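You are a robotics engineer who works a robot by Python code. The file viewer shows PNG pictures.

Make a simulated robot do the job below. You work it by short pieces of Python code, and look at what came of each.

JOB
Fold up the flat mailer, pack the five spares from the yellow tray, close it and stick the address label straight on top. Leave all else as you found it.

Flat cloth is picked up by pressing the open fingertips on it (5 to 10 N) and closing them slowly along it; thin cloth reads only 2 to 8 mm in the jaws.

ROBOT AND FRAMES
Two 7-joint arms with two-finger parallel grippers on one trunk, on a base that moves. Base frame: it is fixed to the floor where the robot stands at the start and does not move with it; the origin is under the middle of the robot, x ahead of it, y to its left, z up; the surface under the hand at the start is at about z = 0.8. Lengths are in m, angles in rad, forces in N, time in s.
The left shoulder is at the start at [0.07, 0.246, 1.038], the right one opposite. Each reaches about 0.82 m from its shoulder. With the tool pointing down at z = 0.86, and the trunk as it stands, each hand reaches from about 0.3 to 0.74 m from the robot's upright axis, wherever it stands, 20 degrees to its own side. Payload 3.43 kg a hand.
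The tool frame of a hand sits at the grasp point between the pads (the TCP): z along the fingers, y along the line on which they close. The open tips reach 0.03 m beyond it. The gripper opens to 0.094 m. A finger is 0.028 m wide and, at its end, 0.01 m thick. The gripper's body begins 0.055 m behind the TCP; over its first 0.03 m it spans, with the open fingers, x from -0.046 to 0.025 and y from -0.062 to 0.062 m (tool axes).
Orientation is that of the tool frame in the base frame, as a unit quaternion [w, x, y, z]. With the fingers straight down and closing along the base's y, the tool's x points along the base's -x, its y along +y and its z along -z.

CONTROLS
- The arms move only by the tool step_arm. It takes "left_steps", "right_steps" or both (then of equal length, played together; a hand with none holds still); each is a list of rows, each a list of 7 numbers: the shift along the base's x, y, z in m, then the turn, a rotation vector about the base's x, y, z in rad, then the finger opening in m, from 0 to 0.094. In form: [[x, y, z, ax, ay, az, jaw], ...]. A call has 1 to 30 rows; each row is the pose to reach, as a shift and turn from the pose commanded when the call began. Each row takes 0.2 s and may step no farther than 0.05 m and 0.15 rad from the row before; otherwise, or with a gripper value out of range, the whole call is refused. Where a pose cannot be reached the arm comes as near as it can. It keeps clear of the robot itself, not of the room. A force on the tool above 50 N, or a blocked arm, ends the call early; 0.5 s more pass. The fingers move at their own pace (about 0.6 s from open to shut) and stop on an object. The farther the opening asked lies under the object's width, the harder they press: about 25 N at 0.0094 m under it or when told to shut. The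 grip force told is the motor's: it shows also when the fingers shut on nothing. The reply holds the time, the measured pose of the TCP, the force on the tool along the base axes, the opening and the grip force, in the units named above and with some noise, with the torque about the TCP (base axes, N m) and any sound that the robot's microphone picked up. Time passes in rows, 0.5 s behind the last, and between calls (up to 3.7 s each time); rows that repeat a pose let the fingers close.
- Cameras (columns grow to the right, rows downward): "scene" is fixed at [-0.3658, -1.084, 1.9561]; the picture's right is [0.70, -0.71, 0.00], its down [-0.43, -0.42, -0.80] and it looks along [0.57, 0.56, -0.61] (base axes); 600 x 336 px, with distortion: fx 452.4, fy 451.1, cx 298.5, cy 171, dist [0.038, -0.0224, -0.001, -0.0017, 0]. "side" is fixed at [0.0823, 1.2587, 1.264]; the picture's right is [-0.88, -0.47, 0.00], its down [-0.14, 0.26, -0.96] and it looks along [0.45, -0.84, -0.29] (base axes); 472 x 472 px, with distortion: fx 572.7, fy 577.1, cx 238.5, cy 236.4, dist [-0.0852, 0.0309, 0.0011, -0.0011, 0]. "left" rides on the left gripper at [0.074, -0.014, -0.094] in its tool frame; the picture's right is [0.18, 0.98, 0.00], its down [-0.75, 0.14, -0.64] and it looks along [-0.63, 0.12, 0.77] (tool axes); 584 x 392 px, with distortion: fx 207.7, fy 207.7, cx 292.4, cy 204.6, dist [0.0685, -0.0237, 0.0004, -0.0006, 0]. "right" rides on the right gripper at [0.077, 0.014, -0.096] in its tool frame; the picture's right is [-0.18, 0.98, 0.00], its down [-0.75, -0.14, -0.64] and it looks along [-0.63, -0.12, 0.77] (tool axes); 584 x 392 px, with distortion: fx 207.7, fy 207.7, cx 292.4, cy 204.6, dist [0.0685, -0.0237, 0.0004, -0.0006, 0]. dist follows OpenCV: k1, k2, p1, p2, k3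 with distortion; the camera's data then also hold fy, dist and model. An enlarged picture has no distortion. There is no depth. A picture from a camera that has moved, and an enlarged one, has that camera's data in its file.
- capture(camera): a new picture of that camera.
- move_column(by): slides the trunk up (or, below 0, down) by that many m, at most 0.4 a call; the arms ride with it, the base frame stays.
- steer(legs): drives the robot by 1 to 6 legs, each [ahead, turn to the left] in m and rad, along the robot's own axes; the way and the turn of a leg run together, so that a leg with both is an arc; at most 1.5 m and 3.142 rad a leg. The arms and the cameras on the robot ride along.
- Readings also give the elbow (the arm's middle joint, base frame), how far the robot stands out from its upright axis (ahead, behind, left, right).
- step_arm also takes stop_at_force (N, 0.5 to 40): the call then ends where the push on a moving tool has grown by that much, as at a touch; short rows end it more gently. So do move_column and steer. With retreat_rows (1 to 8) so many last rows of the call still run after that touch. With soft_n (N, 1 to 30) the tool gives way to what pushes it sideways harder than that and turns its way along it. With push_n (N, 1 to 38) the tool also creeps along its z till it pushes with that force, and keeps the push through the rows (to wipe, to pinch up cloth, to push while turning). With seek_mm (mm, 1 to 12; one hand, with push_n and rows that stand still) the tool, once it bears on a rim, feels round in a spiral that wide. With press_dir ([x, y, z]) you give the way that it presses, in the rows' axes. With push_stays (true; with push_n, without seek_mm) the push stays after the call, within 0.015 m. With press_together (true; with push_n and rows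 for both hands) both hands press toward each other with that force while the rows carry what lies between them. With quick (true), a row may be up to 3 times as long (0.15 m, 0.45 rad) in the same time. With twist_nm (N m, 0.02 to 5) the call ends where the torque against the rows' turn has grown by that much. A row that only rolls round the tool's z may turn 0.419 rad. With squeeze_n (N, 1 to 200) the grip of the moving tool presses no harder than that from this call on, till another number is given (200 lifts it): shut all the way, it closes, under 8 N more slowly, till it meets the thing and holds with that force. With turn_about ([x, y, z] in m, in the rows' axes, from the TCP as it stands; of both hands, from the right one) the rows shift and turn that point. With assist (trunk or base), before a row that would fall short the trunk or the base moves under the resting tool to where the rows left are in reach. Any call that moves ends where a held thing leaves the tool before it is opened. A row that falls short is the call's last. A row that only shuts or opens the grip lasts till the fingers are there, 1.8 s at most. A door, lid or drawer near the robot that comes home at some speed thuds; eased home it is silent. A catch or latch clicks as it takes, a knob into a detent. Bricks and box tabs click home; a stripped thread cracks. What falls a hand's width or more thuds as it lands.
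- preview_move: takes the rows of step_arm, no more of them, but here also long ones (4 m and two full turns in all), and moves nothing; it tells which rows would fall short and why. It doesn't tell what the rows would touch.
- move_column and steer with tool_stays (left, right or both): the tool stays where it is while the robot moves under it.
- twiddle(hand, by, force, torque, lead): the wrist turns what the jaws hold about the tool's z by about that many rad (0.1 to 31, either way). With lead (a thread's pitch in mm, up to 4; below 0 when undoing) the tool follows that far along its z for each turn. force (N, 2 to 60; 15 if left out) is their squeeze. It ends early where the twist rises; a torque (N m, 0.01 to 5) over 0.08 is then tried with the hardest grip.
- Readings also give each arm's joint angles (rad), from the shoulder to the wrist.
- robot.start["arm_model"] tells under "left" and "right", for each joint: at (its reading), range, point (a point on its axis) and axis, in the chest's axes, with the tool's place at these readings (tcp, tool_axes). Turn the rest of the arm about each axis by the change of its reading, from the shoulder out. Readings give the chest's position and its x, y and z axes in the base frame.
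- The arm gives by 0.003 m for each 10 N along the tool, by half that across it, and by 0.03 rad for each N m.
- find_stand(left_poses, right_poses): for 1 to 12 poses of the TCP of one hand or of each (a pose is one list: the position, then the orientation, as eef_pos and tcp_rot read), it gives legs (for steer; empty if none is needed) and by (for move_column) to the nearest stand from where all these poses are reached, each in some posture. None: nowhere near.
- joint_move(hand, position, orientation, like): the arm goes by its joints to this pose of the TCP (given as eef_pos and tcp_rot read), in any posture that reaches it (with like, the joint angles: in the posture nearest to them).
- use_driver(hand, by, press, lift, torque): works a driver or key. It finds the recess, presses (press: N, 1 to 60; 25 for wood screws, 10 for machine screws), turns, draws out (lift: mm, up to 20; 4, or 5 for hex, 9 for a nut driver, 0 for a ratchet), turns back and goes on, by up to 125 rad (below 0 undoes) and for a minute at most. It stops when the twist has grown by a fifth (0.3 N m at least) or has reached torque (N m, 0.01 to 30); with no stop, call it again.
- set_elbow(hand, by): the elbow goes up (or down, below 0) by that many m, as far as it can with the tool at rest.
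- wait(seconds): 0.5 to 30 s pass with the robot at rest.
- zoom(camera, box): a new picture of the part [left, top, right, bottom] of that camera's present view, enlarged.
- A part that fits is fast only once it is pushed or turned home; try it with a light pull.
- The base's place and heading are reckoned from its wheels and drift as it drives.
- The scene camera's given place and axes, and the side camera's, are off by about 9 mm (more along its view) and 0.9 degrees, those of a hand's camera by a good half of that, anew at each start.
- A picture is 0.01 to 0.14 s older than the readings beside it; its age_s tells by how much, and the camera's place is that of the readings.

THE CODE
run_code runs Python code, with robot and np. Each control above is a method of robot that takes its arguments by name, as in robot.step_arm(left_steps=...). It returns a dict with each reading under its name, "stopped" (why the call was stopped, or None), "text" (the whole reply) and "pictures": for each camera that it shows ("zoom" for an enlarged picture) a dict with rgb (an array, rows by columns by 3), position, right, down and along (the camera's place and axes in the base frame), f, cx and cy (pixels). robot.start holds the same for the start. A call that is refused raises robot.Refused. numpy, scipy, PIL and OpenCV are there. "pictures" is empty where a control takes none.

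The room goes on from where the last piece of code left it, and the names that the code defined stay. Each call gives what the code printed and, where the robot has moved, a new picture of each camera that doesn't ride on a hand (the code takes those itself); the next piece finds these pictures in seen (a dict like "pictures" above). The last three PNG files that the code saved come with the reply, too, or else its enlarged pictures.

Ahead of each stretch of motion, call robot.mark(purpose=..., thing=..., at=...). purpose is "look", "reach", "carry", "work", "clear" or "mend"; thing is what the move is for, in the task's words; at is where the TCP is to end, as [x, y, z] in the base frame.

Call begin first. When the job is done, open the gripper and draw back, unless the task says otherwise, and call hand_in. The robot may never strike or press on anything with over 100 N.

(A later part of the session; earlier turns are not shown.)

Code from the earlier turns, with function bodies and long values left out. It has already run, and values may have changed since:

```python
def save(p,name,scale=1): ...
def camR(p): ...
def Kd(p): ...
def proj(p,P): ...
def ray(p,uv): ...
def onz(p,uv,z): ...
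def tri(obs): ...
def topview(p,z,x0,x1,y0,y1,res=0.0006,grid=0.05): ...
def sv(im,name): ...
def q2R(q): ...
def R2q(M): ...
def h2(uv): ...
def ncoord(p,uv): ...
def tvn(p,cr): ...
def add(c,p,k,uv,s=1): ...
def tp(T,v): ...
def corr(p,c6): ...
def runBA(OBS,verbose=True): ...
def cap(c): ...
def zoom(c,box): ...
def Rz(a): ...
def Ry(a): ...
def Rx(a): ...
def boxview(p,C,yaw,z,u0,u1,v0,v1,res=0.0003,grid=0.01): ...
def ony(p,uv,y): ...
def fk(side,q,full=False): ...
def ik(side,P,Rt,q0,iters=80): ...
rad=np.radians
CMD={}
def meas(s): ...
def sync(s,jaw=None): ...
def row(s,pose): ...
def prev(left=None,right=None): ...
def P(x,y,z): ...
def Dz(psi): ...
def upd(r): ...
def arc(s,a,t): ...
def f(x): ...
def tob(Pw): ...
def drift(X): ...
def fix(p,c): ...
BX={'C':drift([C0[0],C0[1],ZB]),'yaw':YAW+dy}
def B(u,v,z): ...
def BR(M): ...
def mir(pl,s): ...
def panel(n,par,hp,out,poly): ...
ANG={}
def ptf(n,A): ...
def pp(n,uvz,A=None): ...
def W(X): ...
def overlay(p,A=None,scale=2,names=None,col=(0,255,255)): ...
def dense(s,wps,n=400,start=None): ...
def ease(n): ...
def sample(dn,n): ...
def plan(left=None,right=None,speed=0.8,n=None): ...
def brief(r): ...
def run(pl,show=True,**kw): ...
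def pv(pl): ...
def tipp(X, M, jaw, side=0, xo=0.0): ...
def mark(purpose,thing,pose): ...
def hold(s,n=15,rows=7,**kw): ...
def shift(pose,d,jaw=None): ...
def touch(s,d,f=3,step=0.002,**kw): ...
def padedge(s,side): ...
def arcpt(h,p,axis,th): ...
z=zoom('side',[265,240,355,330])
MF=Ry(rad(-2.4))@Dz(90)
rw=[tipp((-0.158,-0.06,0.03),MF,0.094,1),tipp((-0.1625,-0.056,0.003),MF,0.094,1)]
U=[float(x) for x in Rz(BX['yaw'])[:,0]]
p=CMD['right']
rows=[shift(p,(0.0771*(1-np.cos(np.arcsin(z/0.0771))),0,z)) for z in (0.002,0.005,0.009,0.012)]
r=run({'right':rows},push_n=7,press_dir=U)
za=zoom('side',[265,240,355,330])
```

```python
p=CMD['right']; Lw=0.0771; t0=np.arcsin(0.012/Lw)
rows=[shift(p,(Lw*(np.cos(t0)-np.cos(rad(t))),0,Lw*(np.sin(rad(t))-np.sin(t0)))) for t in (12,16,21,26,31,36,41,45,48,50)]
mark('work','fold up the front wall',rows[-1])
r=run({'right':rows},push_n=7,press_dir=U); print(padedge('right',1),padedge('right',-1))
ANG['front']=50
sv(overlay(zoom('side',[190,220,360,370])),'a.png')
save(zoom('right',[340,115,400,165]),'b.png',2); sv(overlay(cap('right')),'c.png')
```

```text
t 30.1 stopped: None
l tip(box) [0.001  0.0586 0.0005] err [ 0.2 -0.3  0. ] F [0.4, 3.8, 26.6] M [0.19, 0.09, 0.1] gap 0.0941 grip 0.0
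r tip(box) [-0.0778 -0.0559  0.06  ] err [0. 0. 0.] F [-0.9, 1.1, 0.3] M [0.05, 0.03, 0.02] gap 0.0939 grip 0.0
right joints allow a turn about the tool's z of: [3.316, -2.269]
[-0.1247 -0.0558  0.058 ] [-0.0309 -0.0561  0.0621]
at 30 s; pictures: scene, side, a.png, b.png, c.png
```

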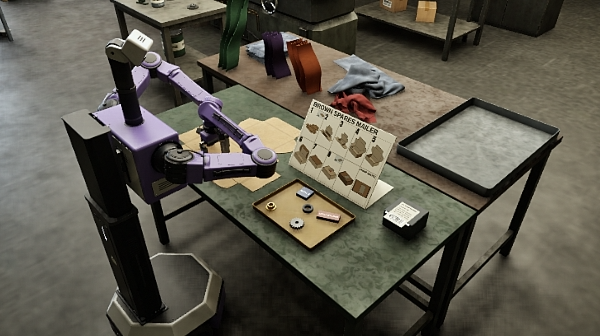

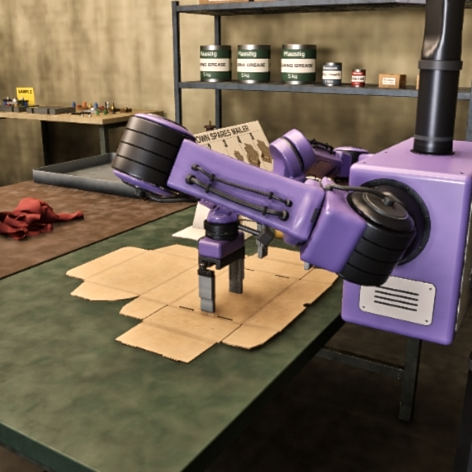

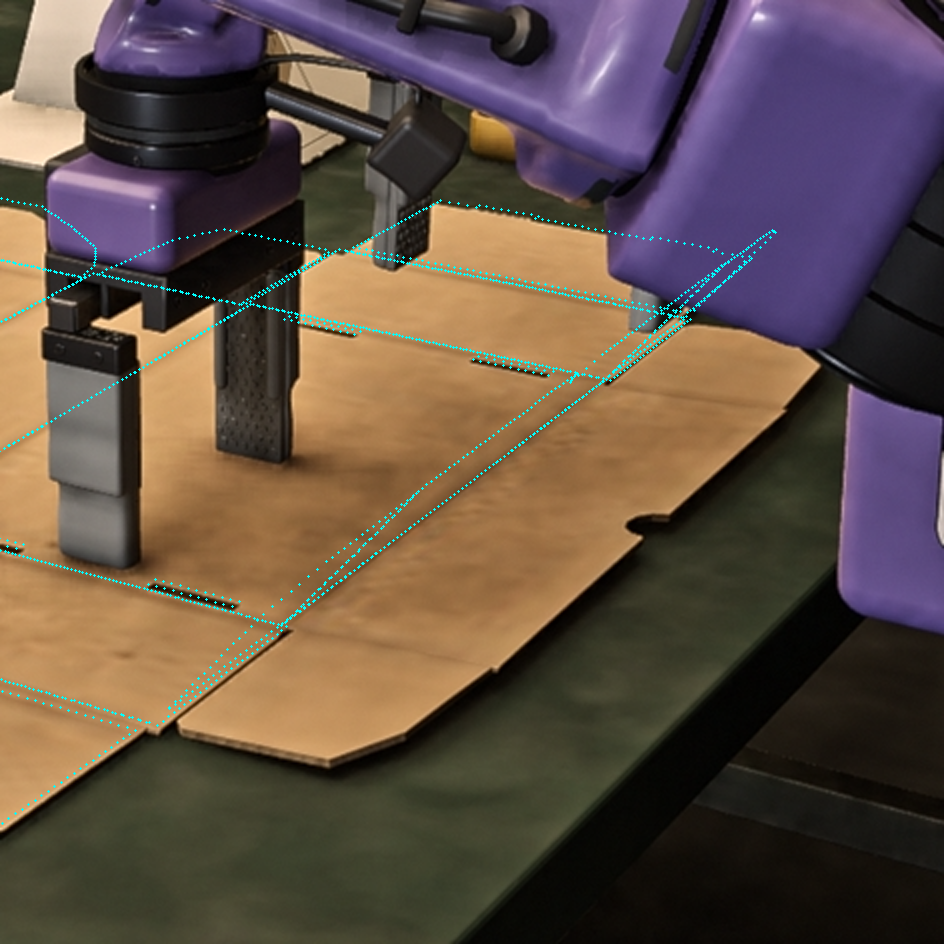

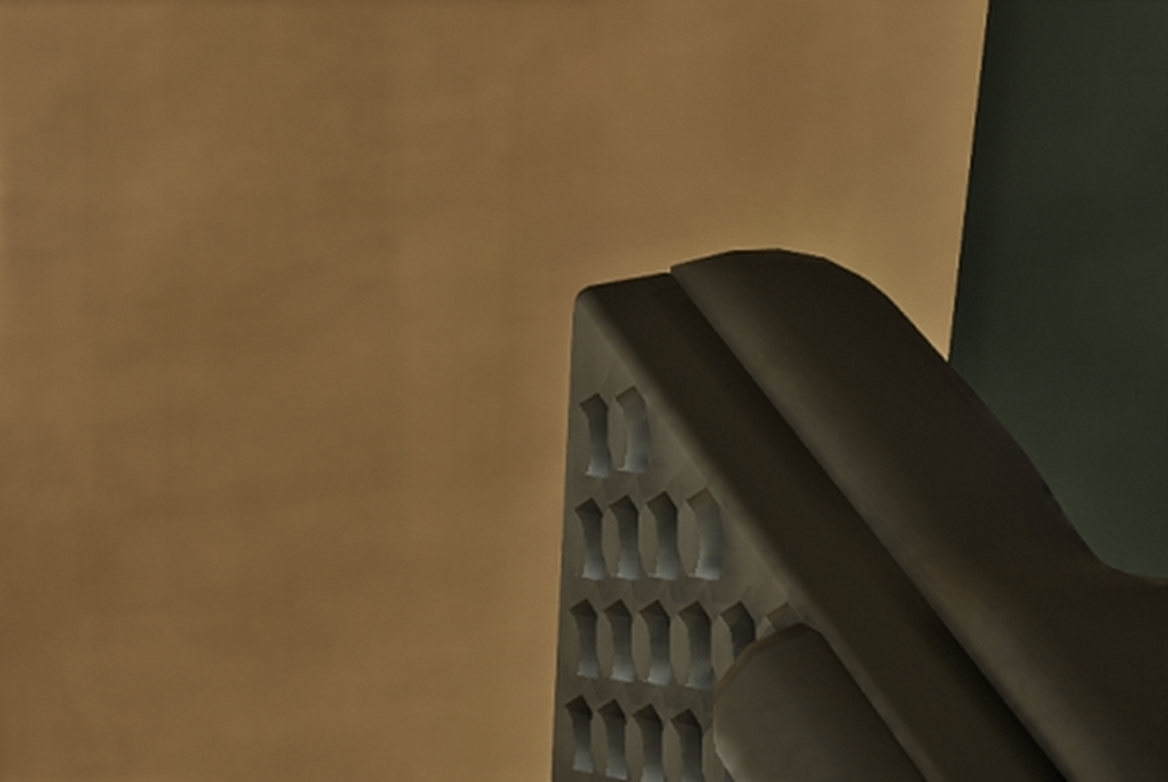

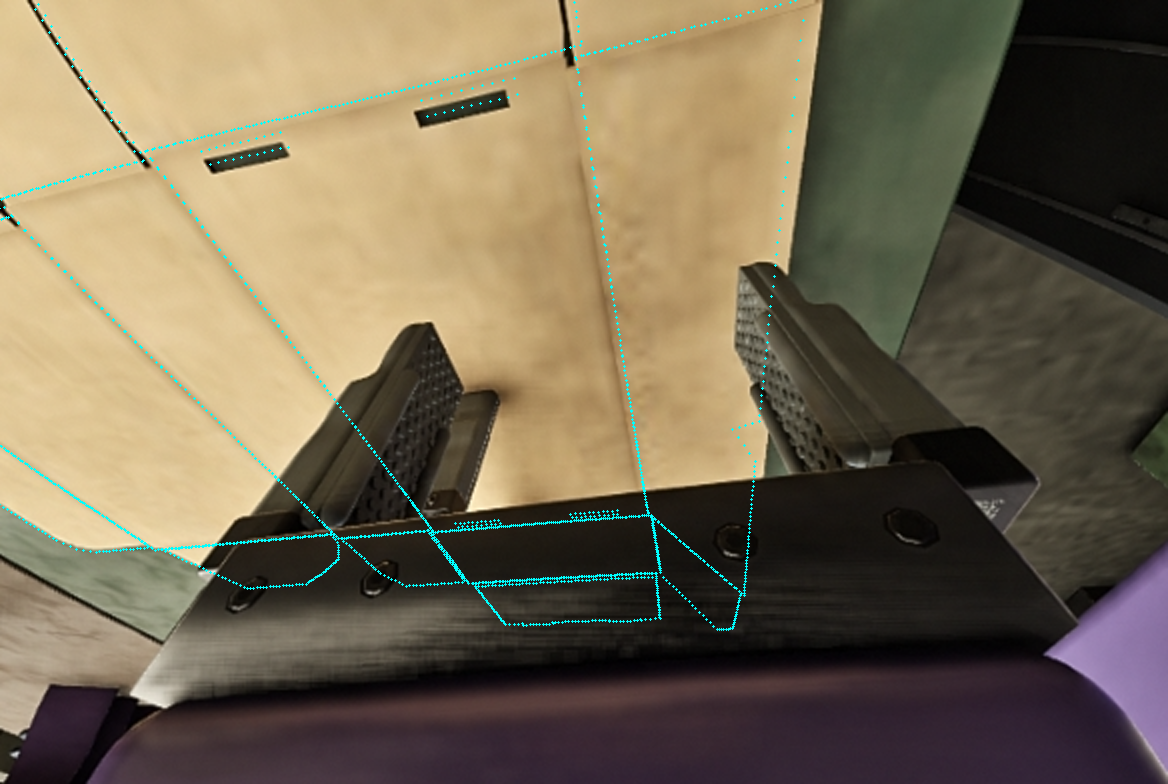

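```python
ANG['front']=3.5
rw=[tipp((-0.158,-0.056,0.03),MF,0.094,1),tipp((-0.1615,-0.056,0.010),MF,0.094,1),tipp((-0.161,-0.056,-0.0015),MF,0.094,1)]
mark('mend','front wall of the mailer',rw[-1])
r=run(plan(right=rw,speed=0.35)); print(padedge('right',1))
r=run({'right':[CMD['right']]*5},push_n=11,press_dir=U); print(padedge('right',1))
save(zoom('side',[265,240,355,330]),'a.png',2)
def arcrows(s,t0,ts,Lw=0.0771,d=(1,0)):
    p=CMD[s]; out=[]
    for t in ts:
        a=Lw*(np.cos(rad(t0))-np.cos(rad(t))); out.append(shift(p,(a*d[0],a*d[1],Lw*(np.sin(rad(t))-np.sin(rad(t0))))))
    return out
rows=arcrows('right',3.5,(6,10,15,19,21,21,21))
mark('work','fold up the front wall',rows[-1])
r=run({'right':rows},push_n=11,press_dir=U); print(padedge('right',1))
ANG['front']=21
sv(overlay(zoom('side',[265,240,355,330])),'b.png')
```

```text
t 31.7 stopped: None
l tip(box) [0.0011 0.0586 0.0005] err [ 0.2 -0.3  0. ] F [1.6, 1.2, 22.9] M [0.14, 0.04, 0.07] gap 0.0941 grip 0.1
r tip(box) [-0.1113 -0.0567 -0.0003] err [ 2.6 -0.9 -0.7] F [-0.4, 0.1, 1.2] M [-0.03, 0.03, 0.01] gap 0.0939 grip 0.1
right joints allow a turn about the tool's z of: [2.269, -4.189]
[-0.1582 -0.0565 -0.0023]
t 32.9 stopped: None
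l tip(box) [0.0011 0.0586 0.0005] err [ 0.2 -0.3  0. ] F [2.9, 2.3, 24.3] M [0.14, 0.11, 0.13] gap 0.0941 grip 0.0
r tip(box) [-0.1097 -0.0568 -0.0003] err [0. 0. 0.] F [-9.2, -0.7, 0.5] M [-0.05, 0.23, 0.1] gap 0.0939 grip 0.1
left_mean force: [3.18, 1.78, 23.24]
right_mean force: [-5.75, -0.92, 1.0]
right joints allow a turn about the tool's z of: [2.269, -4.189]
[-0.1566 -0.0568 -0.0017]
t 34.6 stopped: None
l tip(box) [0.0029 0.0583 0.0006] err [ 1.9 -0.7  0.1] F [3.9, 1.6, 24.3] M [0.14, 0.08, 0.19] gap 0.0940 grip 0.0
r tip(box) [-0.1032 -0.0579  0.0205] err [0. 0. 0.] F [-9.1, -0.8, -0.9] M [-0.08, 0.17, 0.05] gap 0.0939 grip 0.2
left_mean force: [3.84, 1.34, 24.83]
right_mean force: [-8.17, -0.33, -1.61]
right joints allow a turn about the tool's z of: [3.665, -4.363]
[-0.1501 -0.0581  0.0189]
at 35 s; pictures: scene, side, a.png, b.png
```

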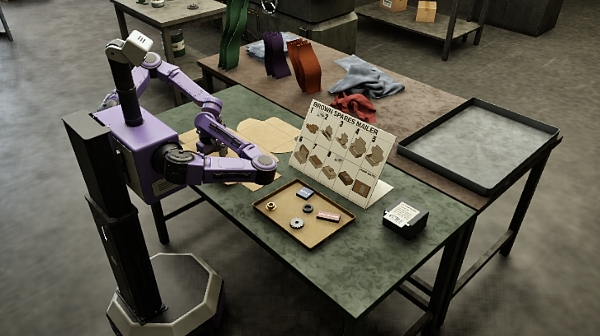

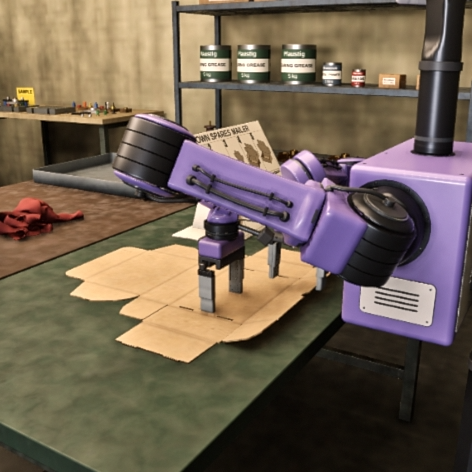

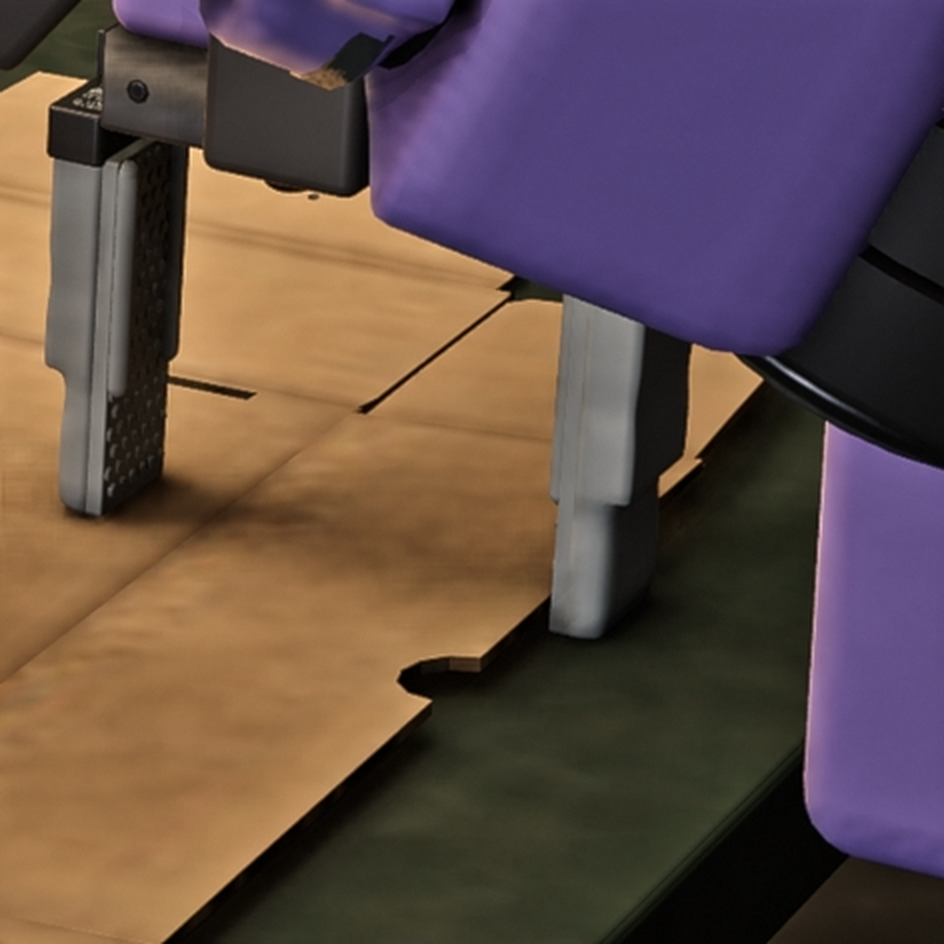

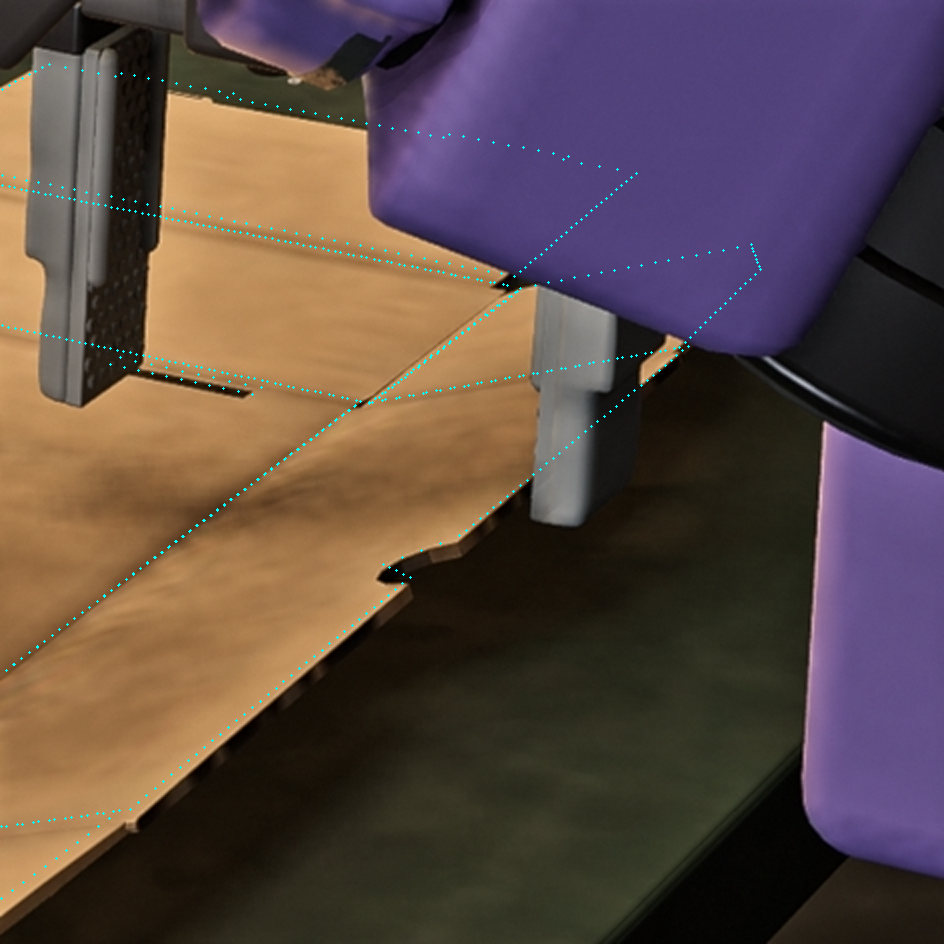

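```python
rows=arcrows('right',21,(24,29,33,35,35,35))
mark('work','fold up the front wall',tipp((-0.128,-0.057,0.052),MF,0.094,1))
r=run({'right':rows},push_n=9,press_dir=U); print(padedge('right',1))
save(zoom('side',[265,240,355,330]),'a.png',2)
if r['right_contact_force'][0]<-3:
    p=CMD['right']
    rows=[shift(p,d) for d in ((0.002,0,0.002),(0.006,0,0.0055),(0.011,0,0.009),(0.015,0,0.0115),(0.017,0,0.0125),(0.017,0,0.0125),(0.017,0,0.0125))]
    r=run({'right':rows}); print(padedge('right',1))
    ANG['front']=52
    sv(overlay(zoom('side',[190,220,360,370])),'b.png'); sv(overlay(cap('right')),'c.png')
```

```text
t 36.3 stopped: None
l tip(box) [0.003  0.0582 0.0006] err [ 2.  -0.8  0.1] F [3.3, 1.7, 25.2] M [0.17, 0.1, 0.21] gap 0.0940 grip 0.1
r tip(box) [-0.0953 -0.0566  0.038 ] err [0. 0. 0.] F [-4.9, 0.3, -1.9] M [-0.04, 0.06, 0.07] gap 0.0939 grip 0.0
left_mean force: [3.13, 1.25, 25.22]
right_mean force: [-4.12, -0.18, -2.44]
right joints allow a turn about the tool's z of: [3.665, -4.363]
[-0.1422 -0.0565  0.0362]
t 38.0 stopped: None
l tip(box) [0.003  0.0582 0.0006] err [ 1.9 -0.8  0.1] F [5.1, 1.2, 24.2] M [0.18, 0.06, 0.2] gap 0.0940 grip 0.0
r tip(box) [-0.0826 -0.0579  0.0522] err [-3.8 -1.3  1.7] F [-11.7, -0.9, 6.1] M [0.0, 0.58, 0.1] gap 0.0939 grip 0.0
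left_mean force: [5.74, 1.45, 23.89]
right_mean force: [-11.42, -1.65, 7.0]
right joints allow a turn about the tool's z of: [3.491, -2.269]
[-0.1296 -0.0581  0.0512]
at 38 s; pictures: scene, side, a.png, b.png, c.png
```

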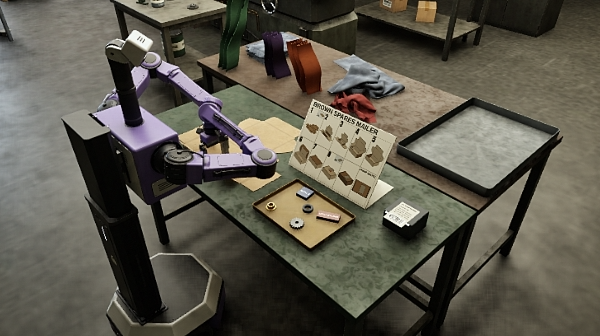

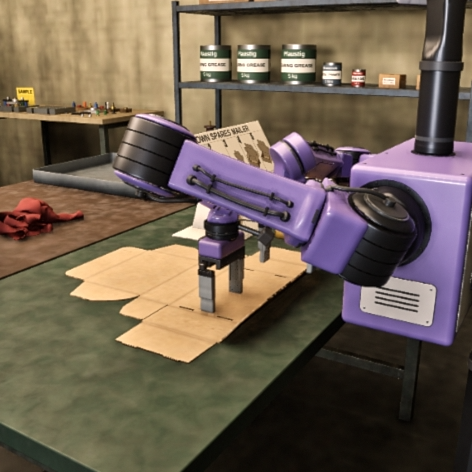

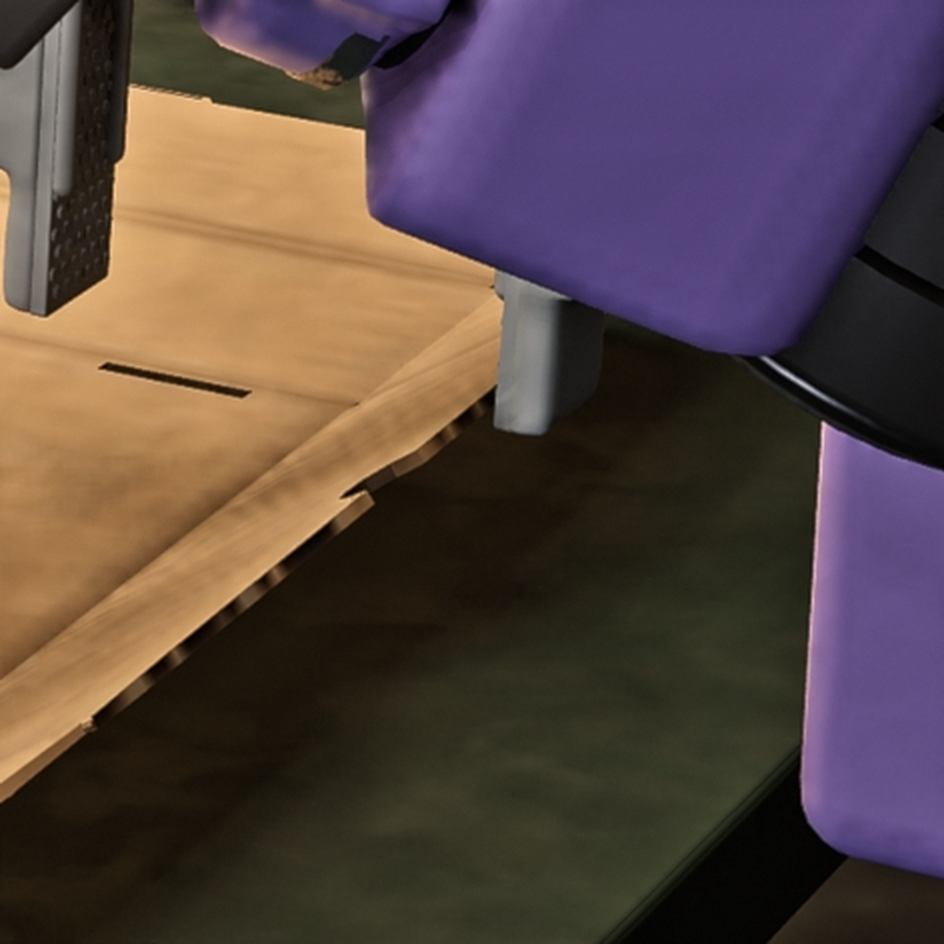

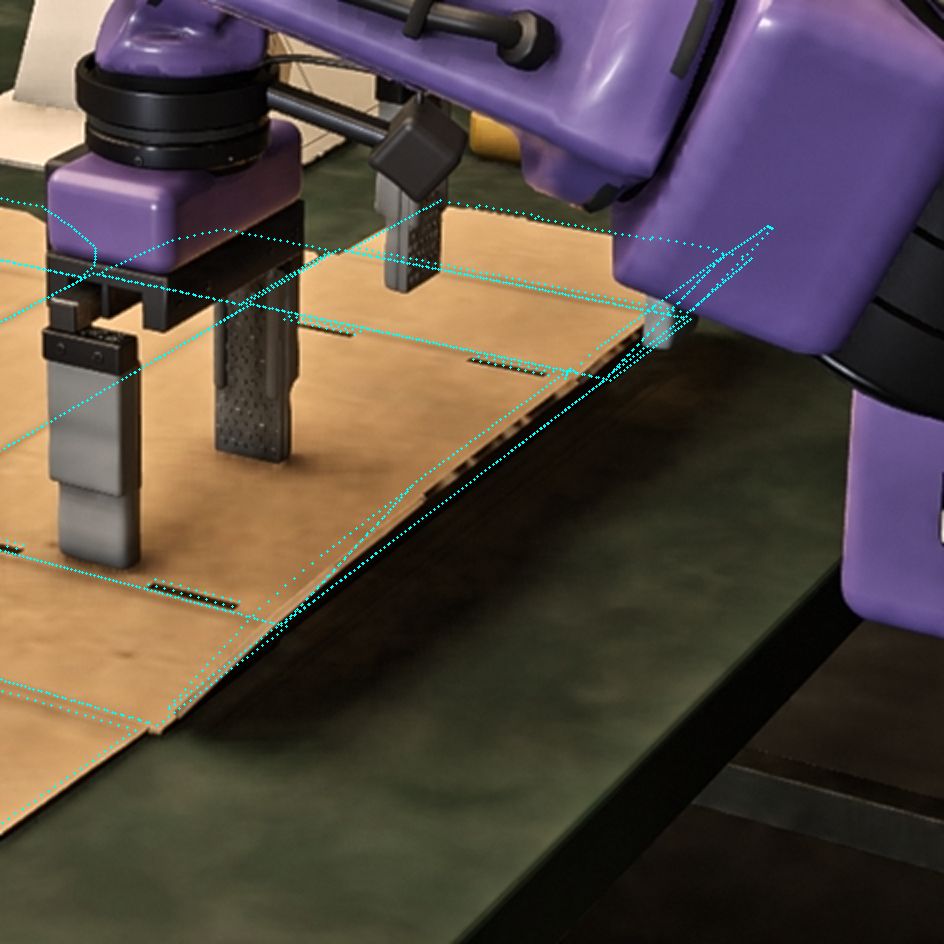

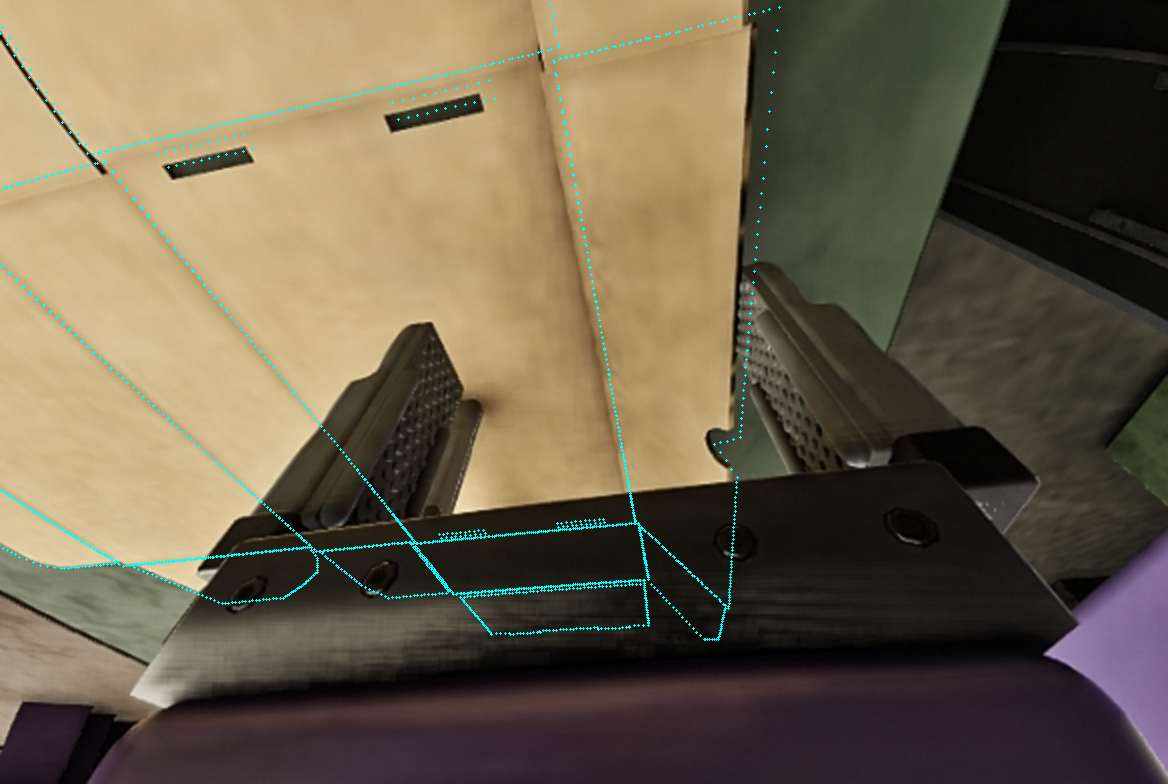

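```python
vv=-0.0575
pts=[(-0.1225,0.055),(-0.1135,0.060),(-0.1035,0.061),(-0.093,0.059),(-0.082,0.057),(-0.073,0.056),(-0.067,0.055),(-0.065,0.055),(-0.065,0.055),(-0.065,0.055)]
rows=[tipp((u,vv,z),MF,0.094,1) for u,z in pts]
t=pv({'right':rows}); print(t)
if t.startswith('every'):
    mark('work','fold up the front wall',rows[-1])
    r=run({'right':rows}); print(padedge('right',1))
    ANG['front']=105
    z1=zoom('side',[190,220,360,370]); sv(overlay(z1),'a.png')
    rows=[tipp((u,vv,0.055),MF,0.094,1) for u in (-0.07,-0.08,-0.088,-0.092,-0.092,-0.092)]
    r=run({'right':rows}); print(padedge('right',1))
    ANG['front']=85
    z2=zoom('side',[190,220,360,370]); sv(overlay(z2),'b.png'); sv(overlay(cap('right')),'c.png')
```

```text
every row is in reach
t 40.1 stopped: None
l tip(box) [0.0029 0.0582 0.0006] err [ 2.  -0.8  0.1] F [3.2, 2.8, 25.6] M [0.14, 0.12, 0.21] gap 0.0940 grip 0.0
r tip(box) [-0.0181 -0.0576  0.0571] err [ 0.1 -0.2  0.2] F [-3.3, -0.5, -0.8] M [-0.01, 0.12, 0.07] gap 0.0939 grip 0.0
left_mean force: [2.53, 2.73, 24.87]
right_mean force: [-4.06, -1.02, -0.57]
right joints allow a turn about the tool's z of: [2.618, -2.618]
[-0.065  -0.0576  0.0554]
t 41.4 stopped: None
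l tip(box) [0.0029 0.0582 0.0006] err [ 2.  -0.8  0.1] F [2.7, 2.2, 26.4] M [0.13, 0.13, 0.24] gap 0.0940 grip 0.0
r tip(box) [-0.0439 -0.0591  0.0581] err [ 1.1 -1.7  1.2] F [-0.3, 0.2, -1.1] M [-0.01, -0.03, 0.01] gap 0.0939 grip 0.1
left_mean force: [1.95, 1.67, 26.31]
right_mean force: [-1.1, 0.18, -0.51]
right joints allow a turn about the tool's z of: [2.967, -2.443]
[-0.0908 -0.0591  0.0561]
at 41 s; pictures: scene, side, a.png, b.png, c.png
```

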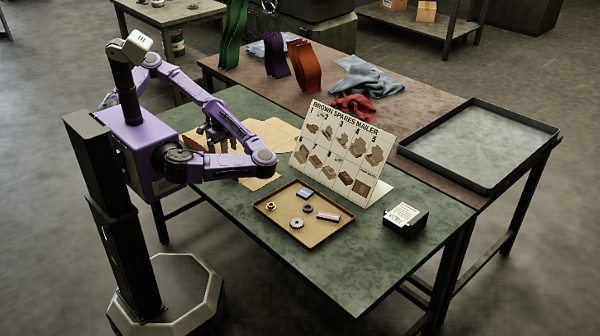

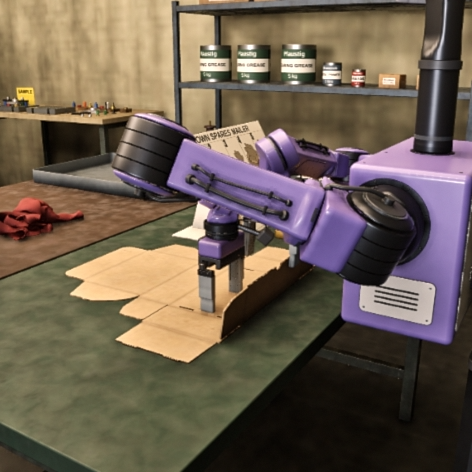

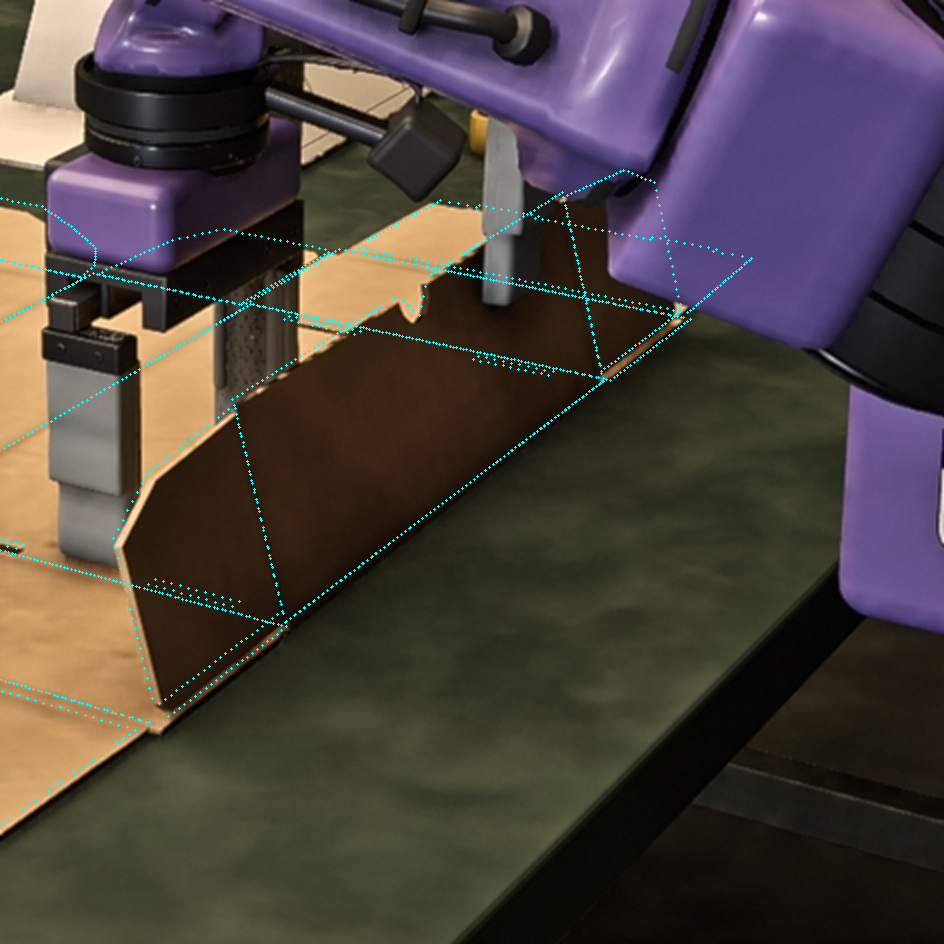

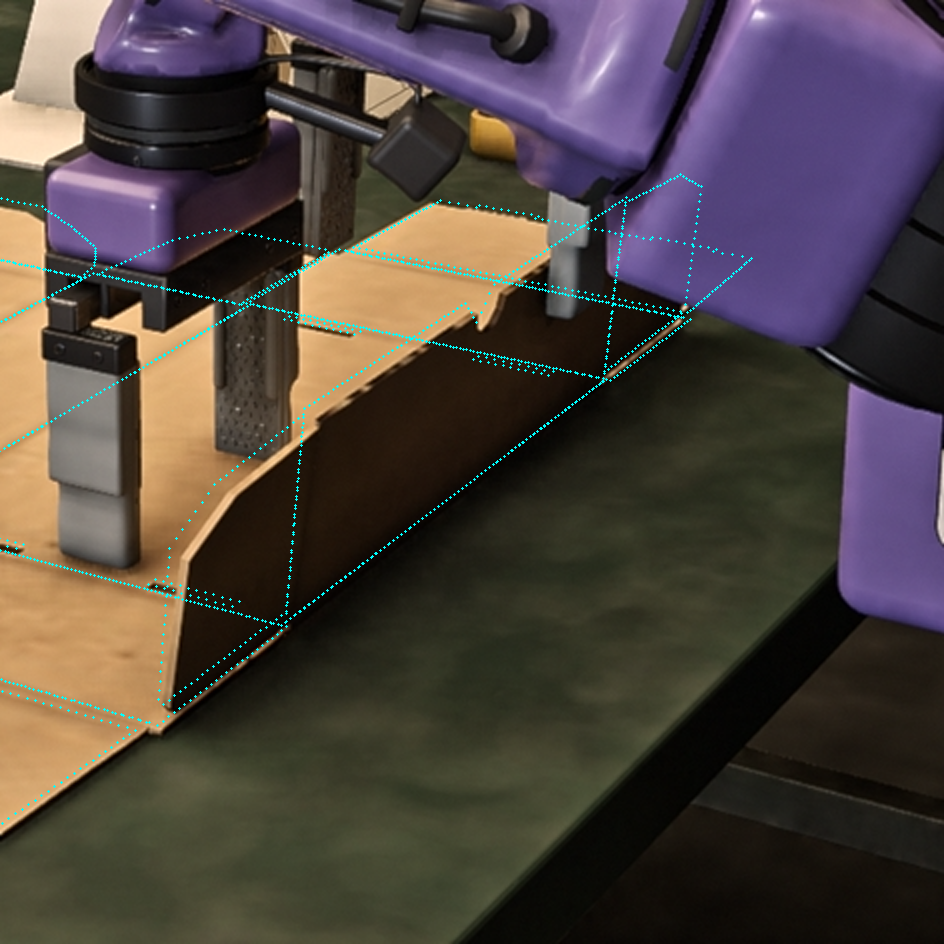

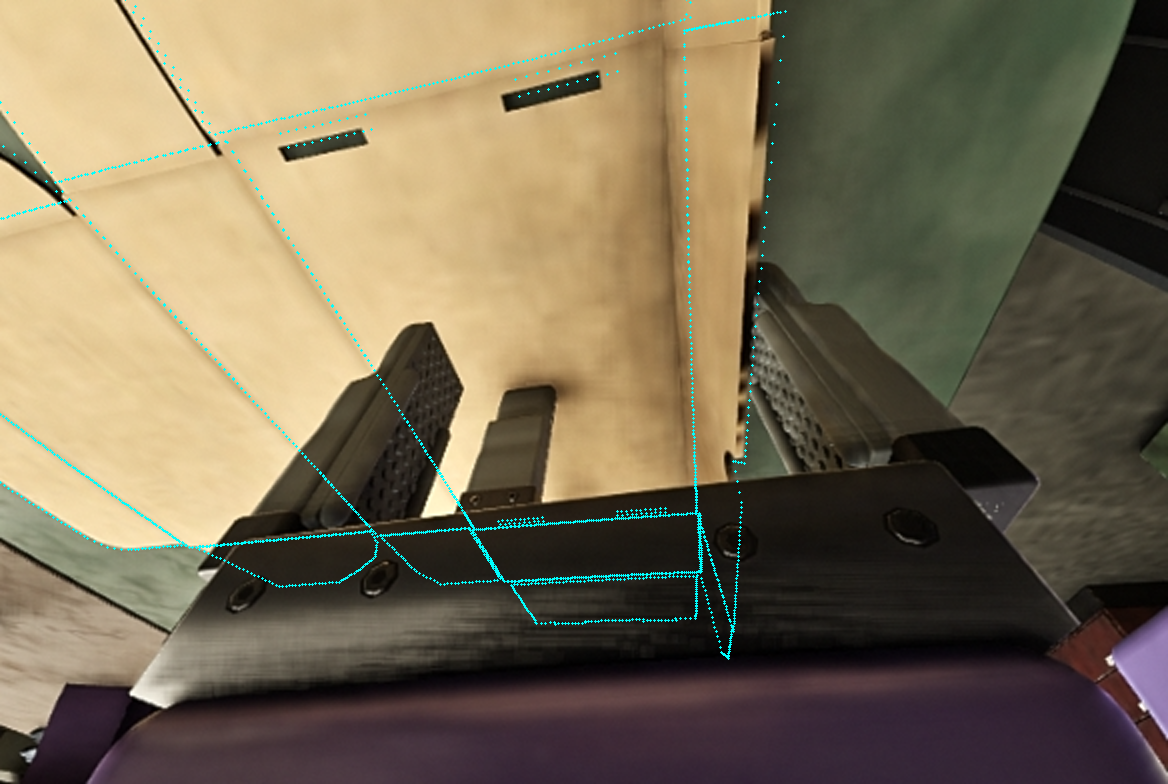

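```python
rows=[tipp((u,vv,0.054),MF,0.094,1) for u in (-0.098,-0.108,-0.114,-0.116)]
mark('work','fold up the front wall',rows[-1])
r=run({'right':rows}); print(padedge('right',1))
ANG['front']=70
z2=zoom('side',[190,220,360,370]); sv(overlay(z2),'b.png'); sv(overlay(cap('right')),'c.png')
```

```text
t 43.4 stopped: None
l tip(box) [0.0029 0.0582 0.0006] err [ 2.  -0.8  0.1] F [2.6, 2.1, 25.8] M [0.15, 0.08, 0.23] gap 0.0940 grip 0.0
r tip(box) [-0.0673 -0.0584  0.0574] err [ 1.7 -1.1  1.5] F [-2.1, -0.3, 1.2] M [0.01, 0.11, 0.0] gap 0.0939 grip 0.1
right joints allow a turn about the tool's z of: [3.142, -2.269]
[-0.1142 -0.0583  0.0554]
at 43 s; pictures: scene, side, b.png, c.png
```

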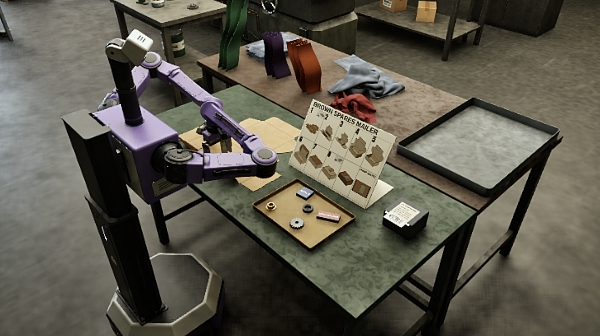

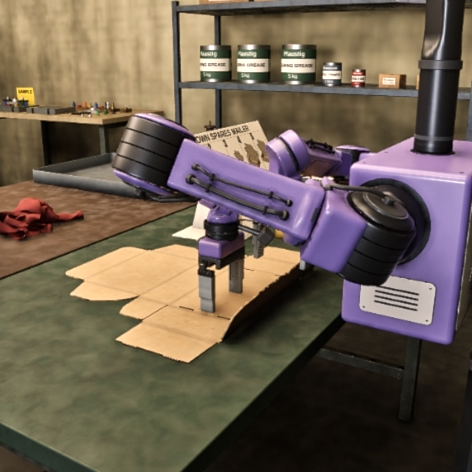

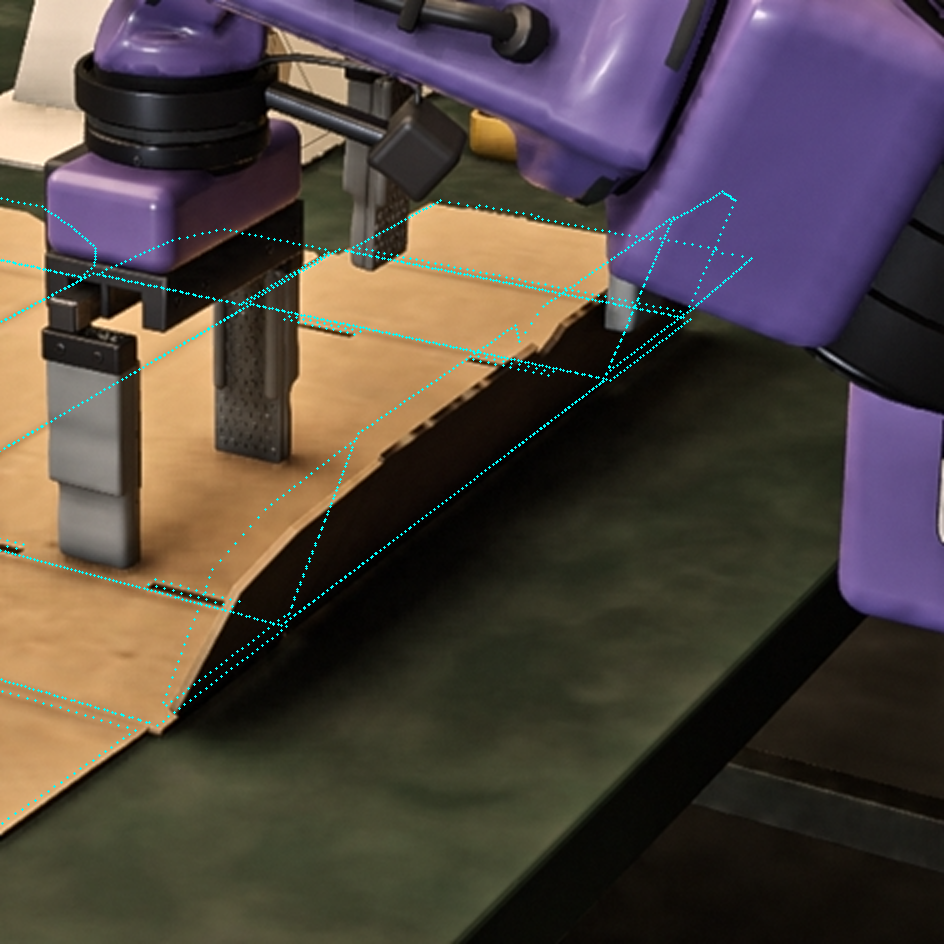

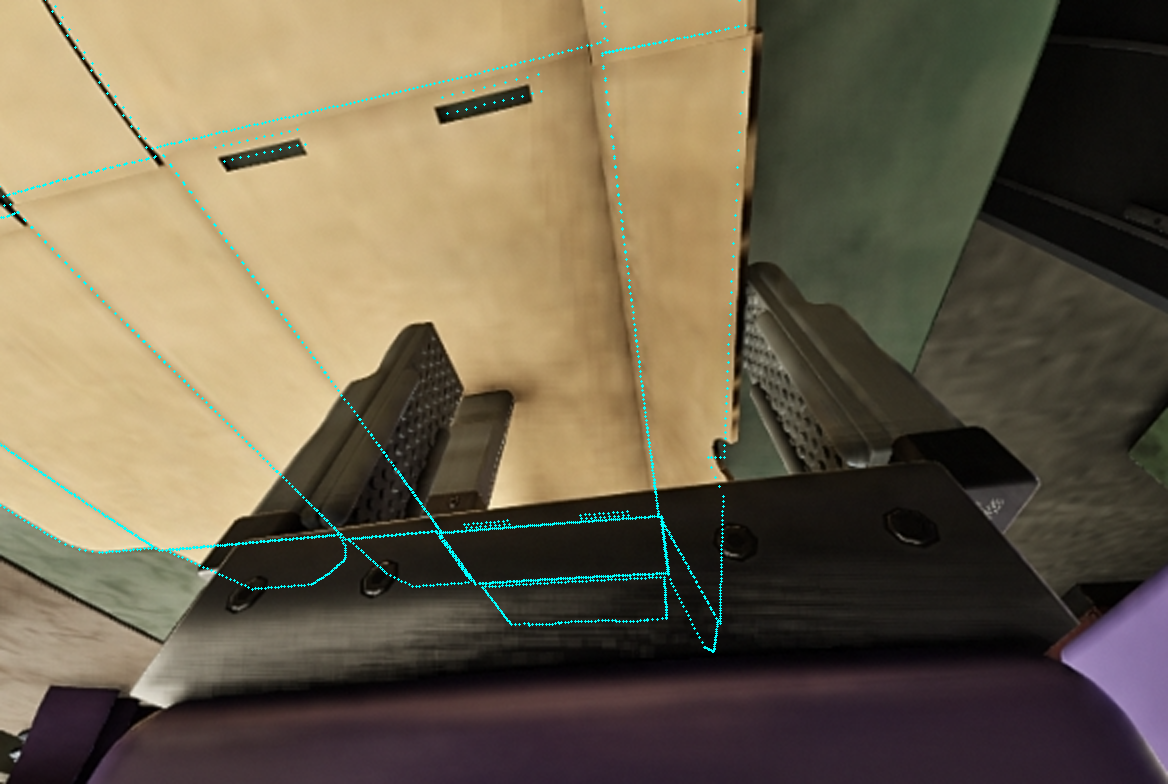

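```python
r=upd(robot.wait(seconds=1.5)); print(brief(r))
ANG['front']=61
z2=zoom('side',[190,220,360,370]); sv(overlay(z2),'b.png'); save(zoom('right',[340,115,400,165]),'c.png',2)
```

```text
t 44.9 stopped: None
l tip(box) [0.0029 0.0582 0.0006] err [ 2.  -0.8  0.1] F [2.1, 1.5, 25.4] M [0.16, 0.1, 0.22] gap 0.0940 grip 0.0
r tip(box) [-0.0672 -0.0583  0.0573] err [ 1.8 -1.   1.4] F [-1.5, -1.1, 1.8] M [0.01, 0.06, 0.04] gap 0.0939 grip 0.1
left_mean force: [2.18, 1.86, 25.85]
right_mean force: [-1.89, -0.06, 1.14]
at 45 s; pictures: scene, side, b.png, c.png
```

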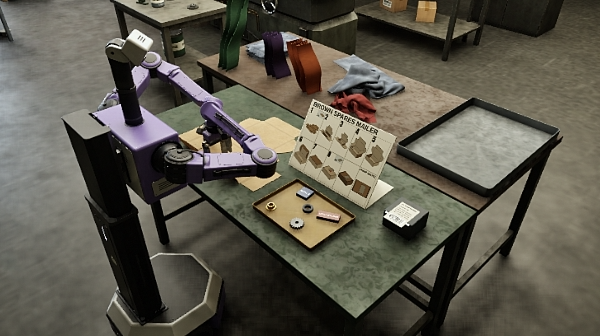

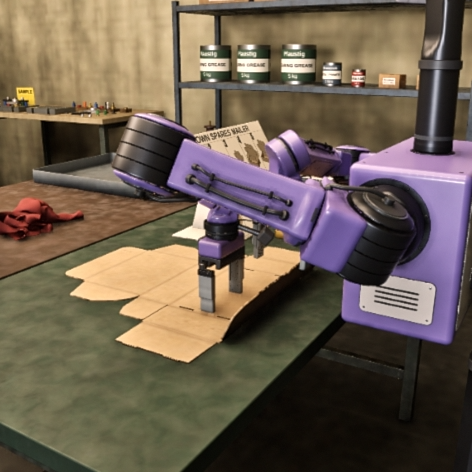

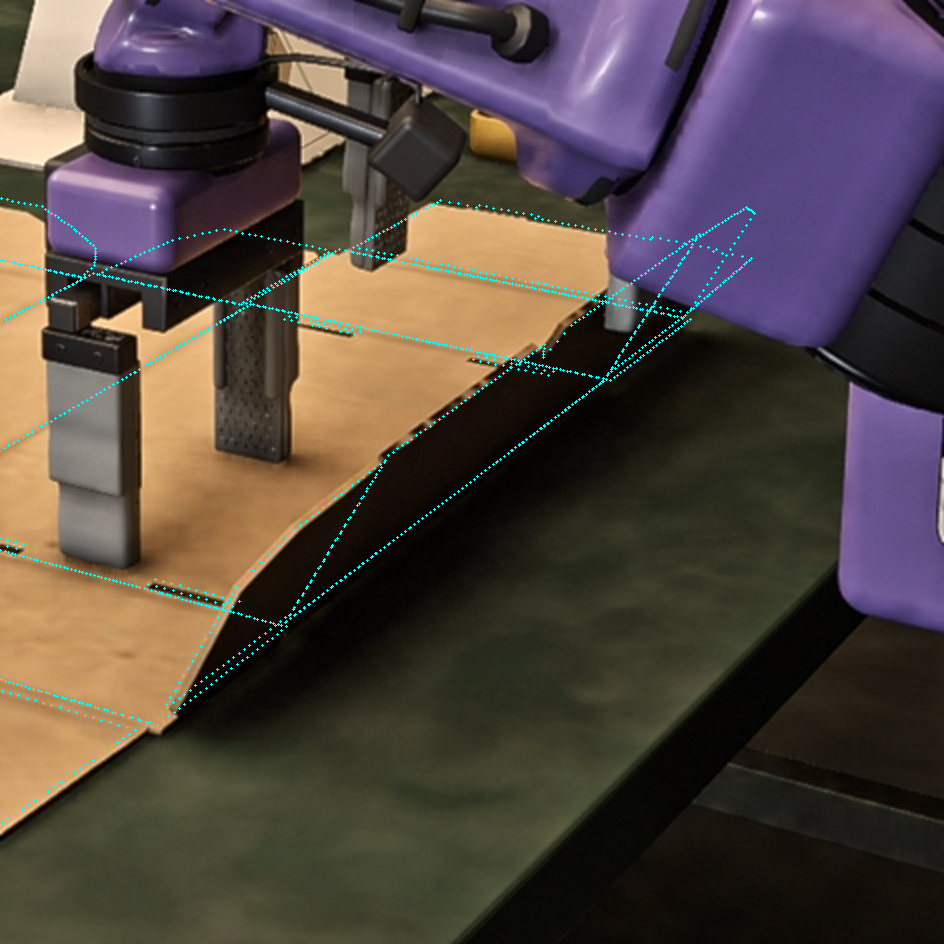

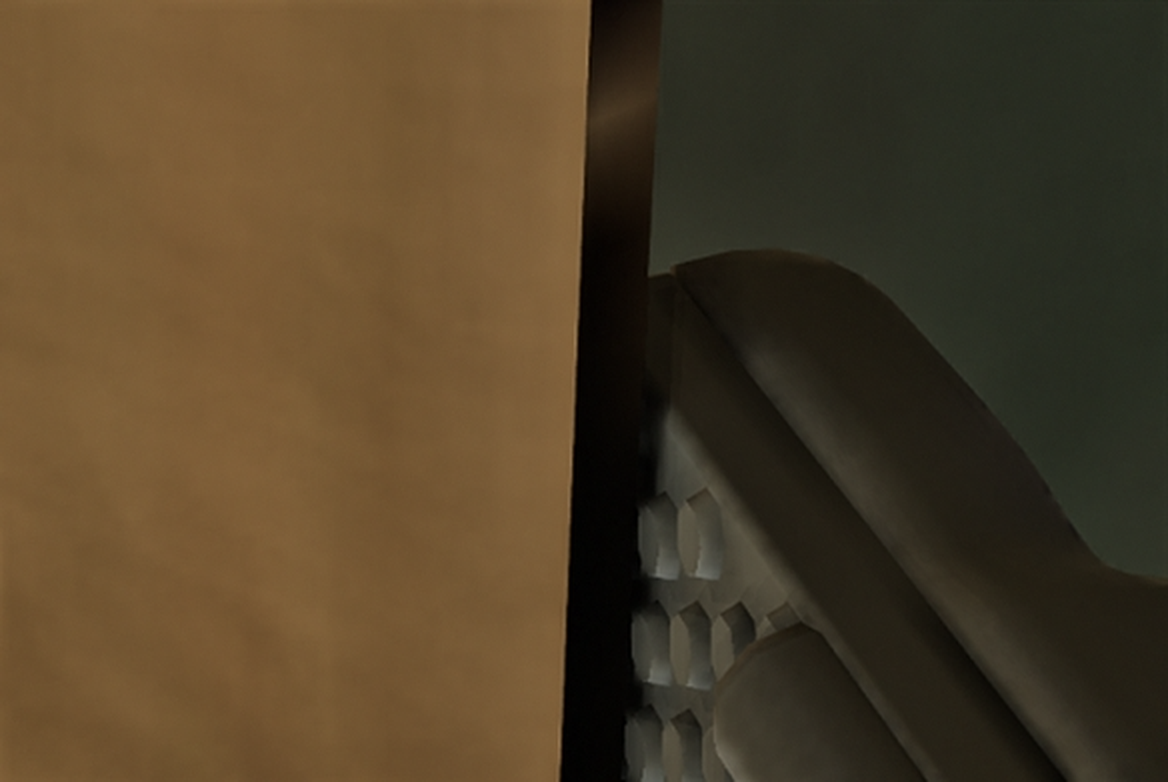

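```python
rows=[tipp((u,vv,z),MF,0.094,1) for u,z in ((-0.121,0.050),(-0.130,0.043),(-0.138,0.036),(-0.143,0.031),(-0.145,0.029),(-0.145,0.029),(-0.145,0.029),(-0.145,0.029))]
mark('work','fold up the front wall',rows[-1])
r=run({'right':rows}); print(padedge('right',1))
ANG['front']=40
z2=zoom('side',[190,220,360,370]); sv(overlay(z2),'b.png'); save(zoom('right',[340,115,400,165]),'c.png',2)
```

```text
t 46.5 stopped: None
l tip(box) [0.0029 0.0582 0.0006] err [ 2.  -0.8  0.1] F [2.1, 1.4, 26.3] M [0.17, 0.12, 0.17] gap 0.0940 grip 0.0
r tip(box) [-0.0965 -0.0583  0.0313] err [ 1.4 -0.9  0.4] F [0.0, 0.3, -0.4] M [0.02, -0.02, 0.02] gap 0.0939 grip 0.1
left_mean force: [2.05, 1.97, 26.22]
right_mean force: [-0.23, -0.16, 0.02]
right joints allow a turn about the tool's z of: [3.665, -4.363]
[-0.1434 -0.0582  0.0293]
at 47 s; pictures: scene, side, b.png, c.png
```

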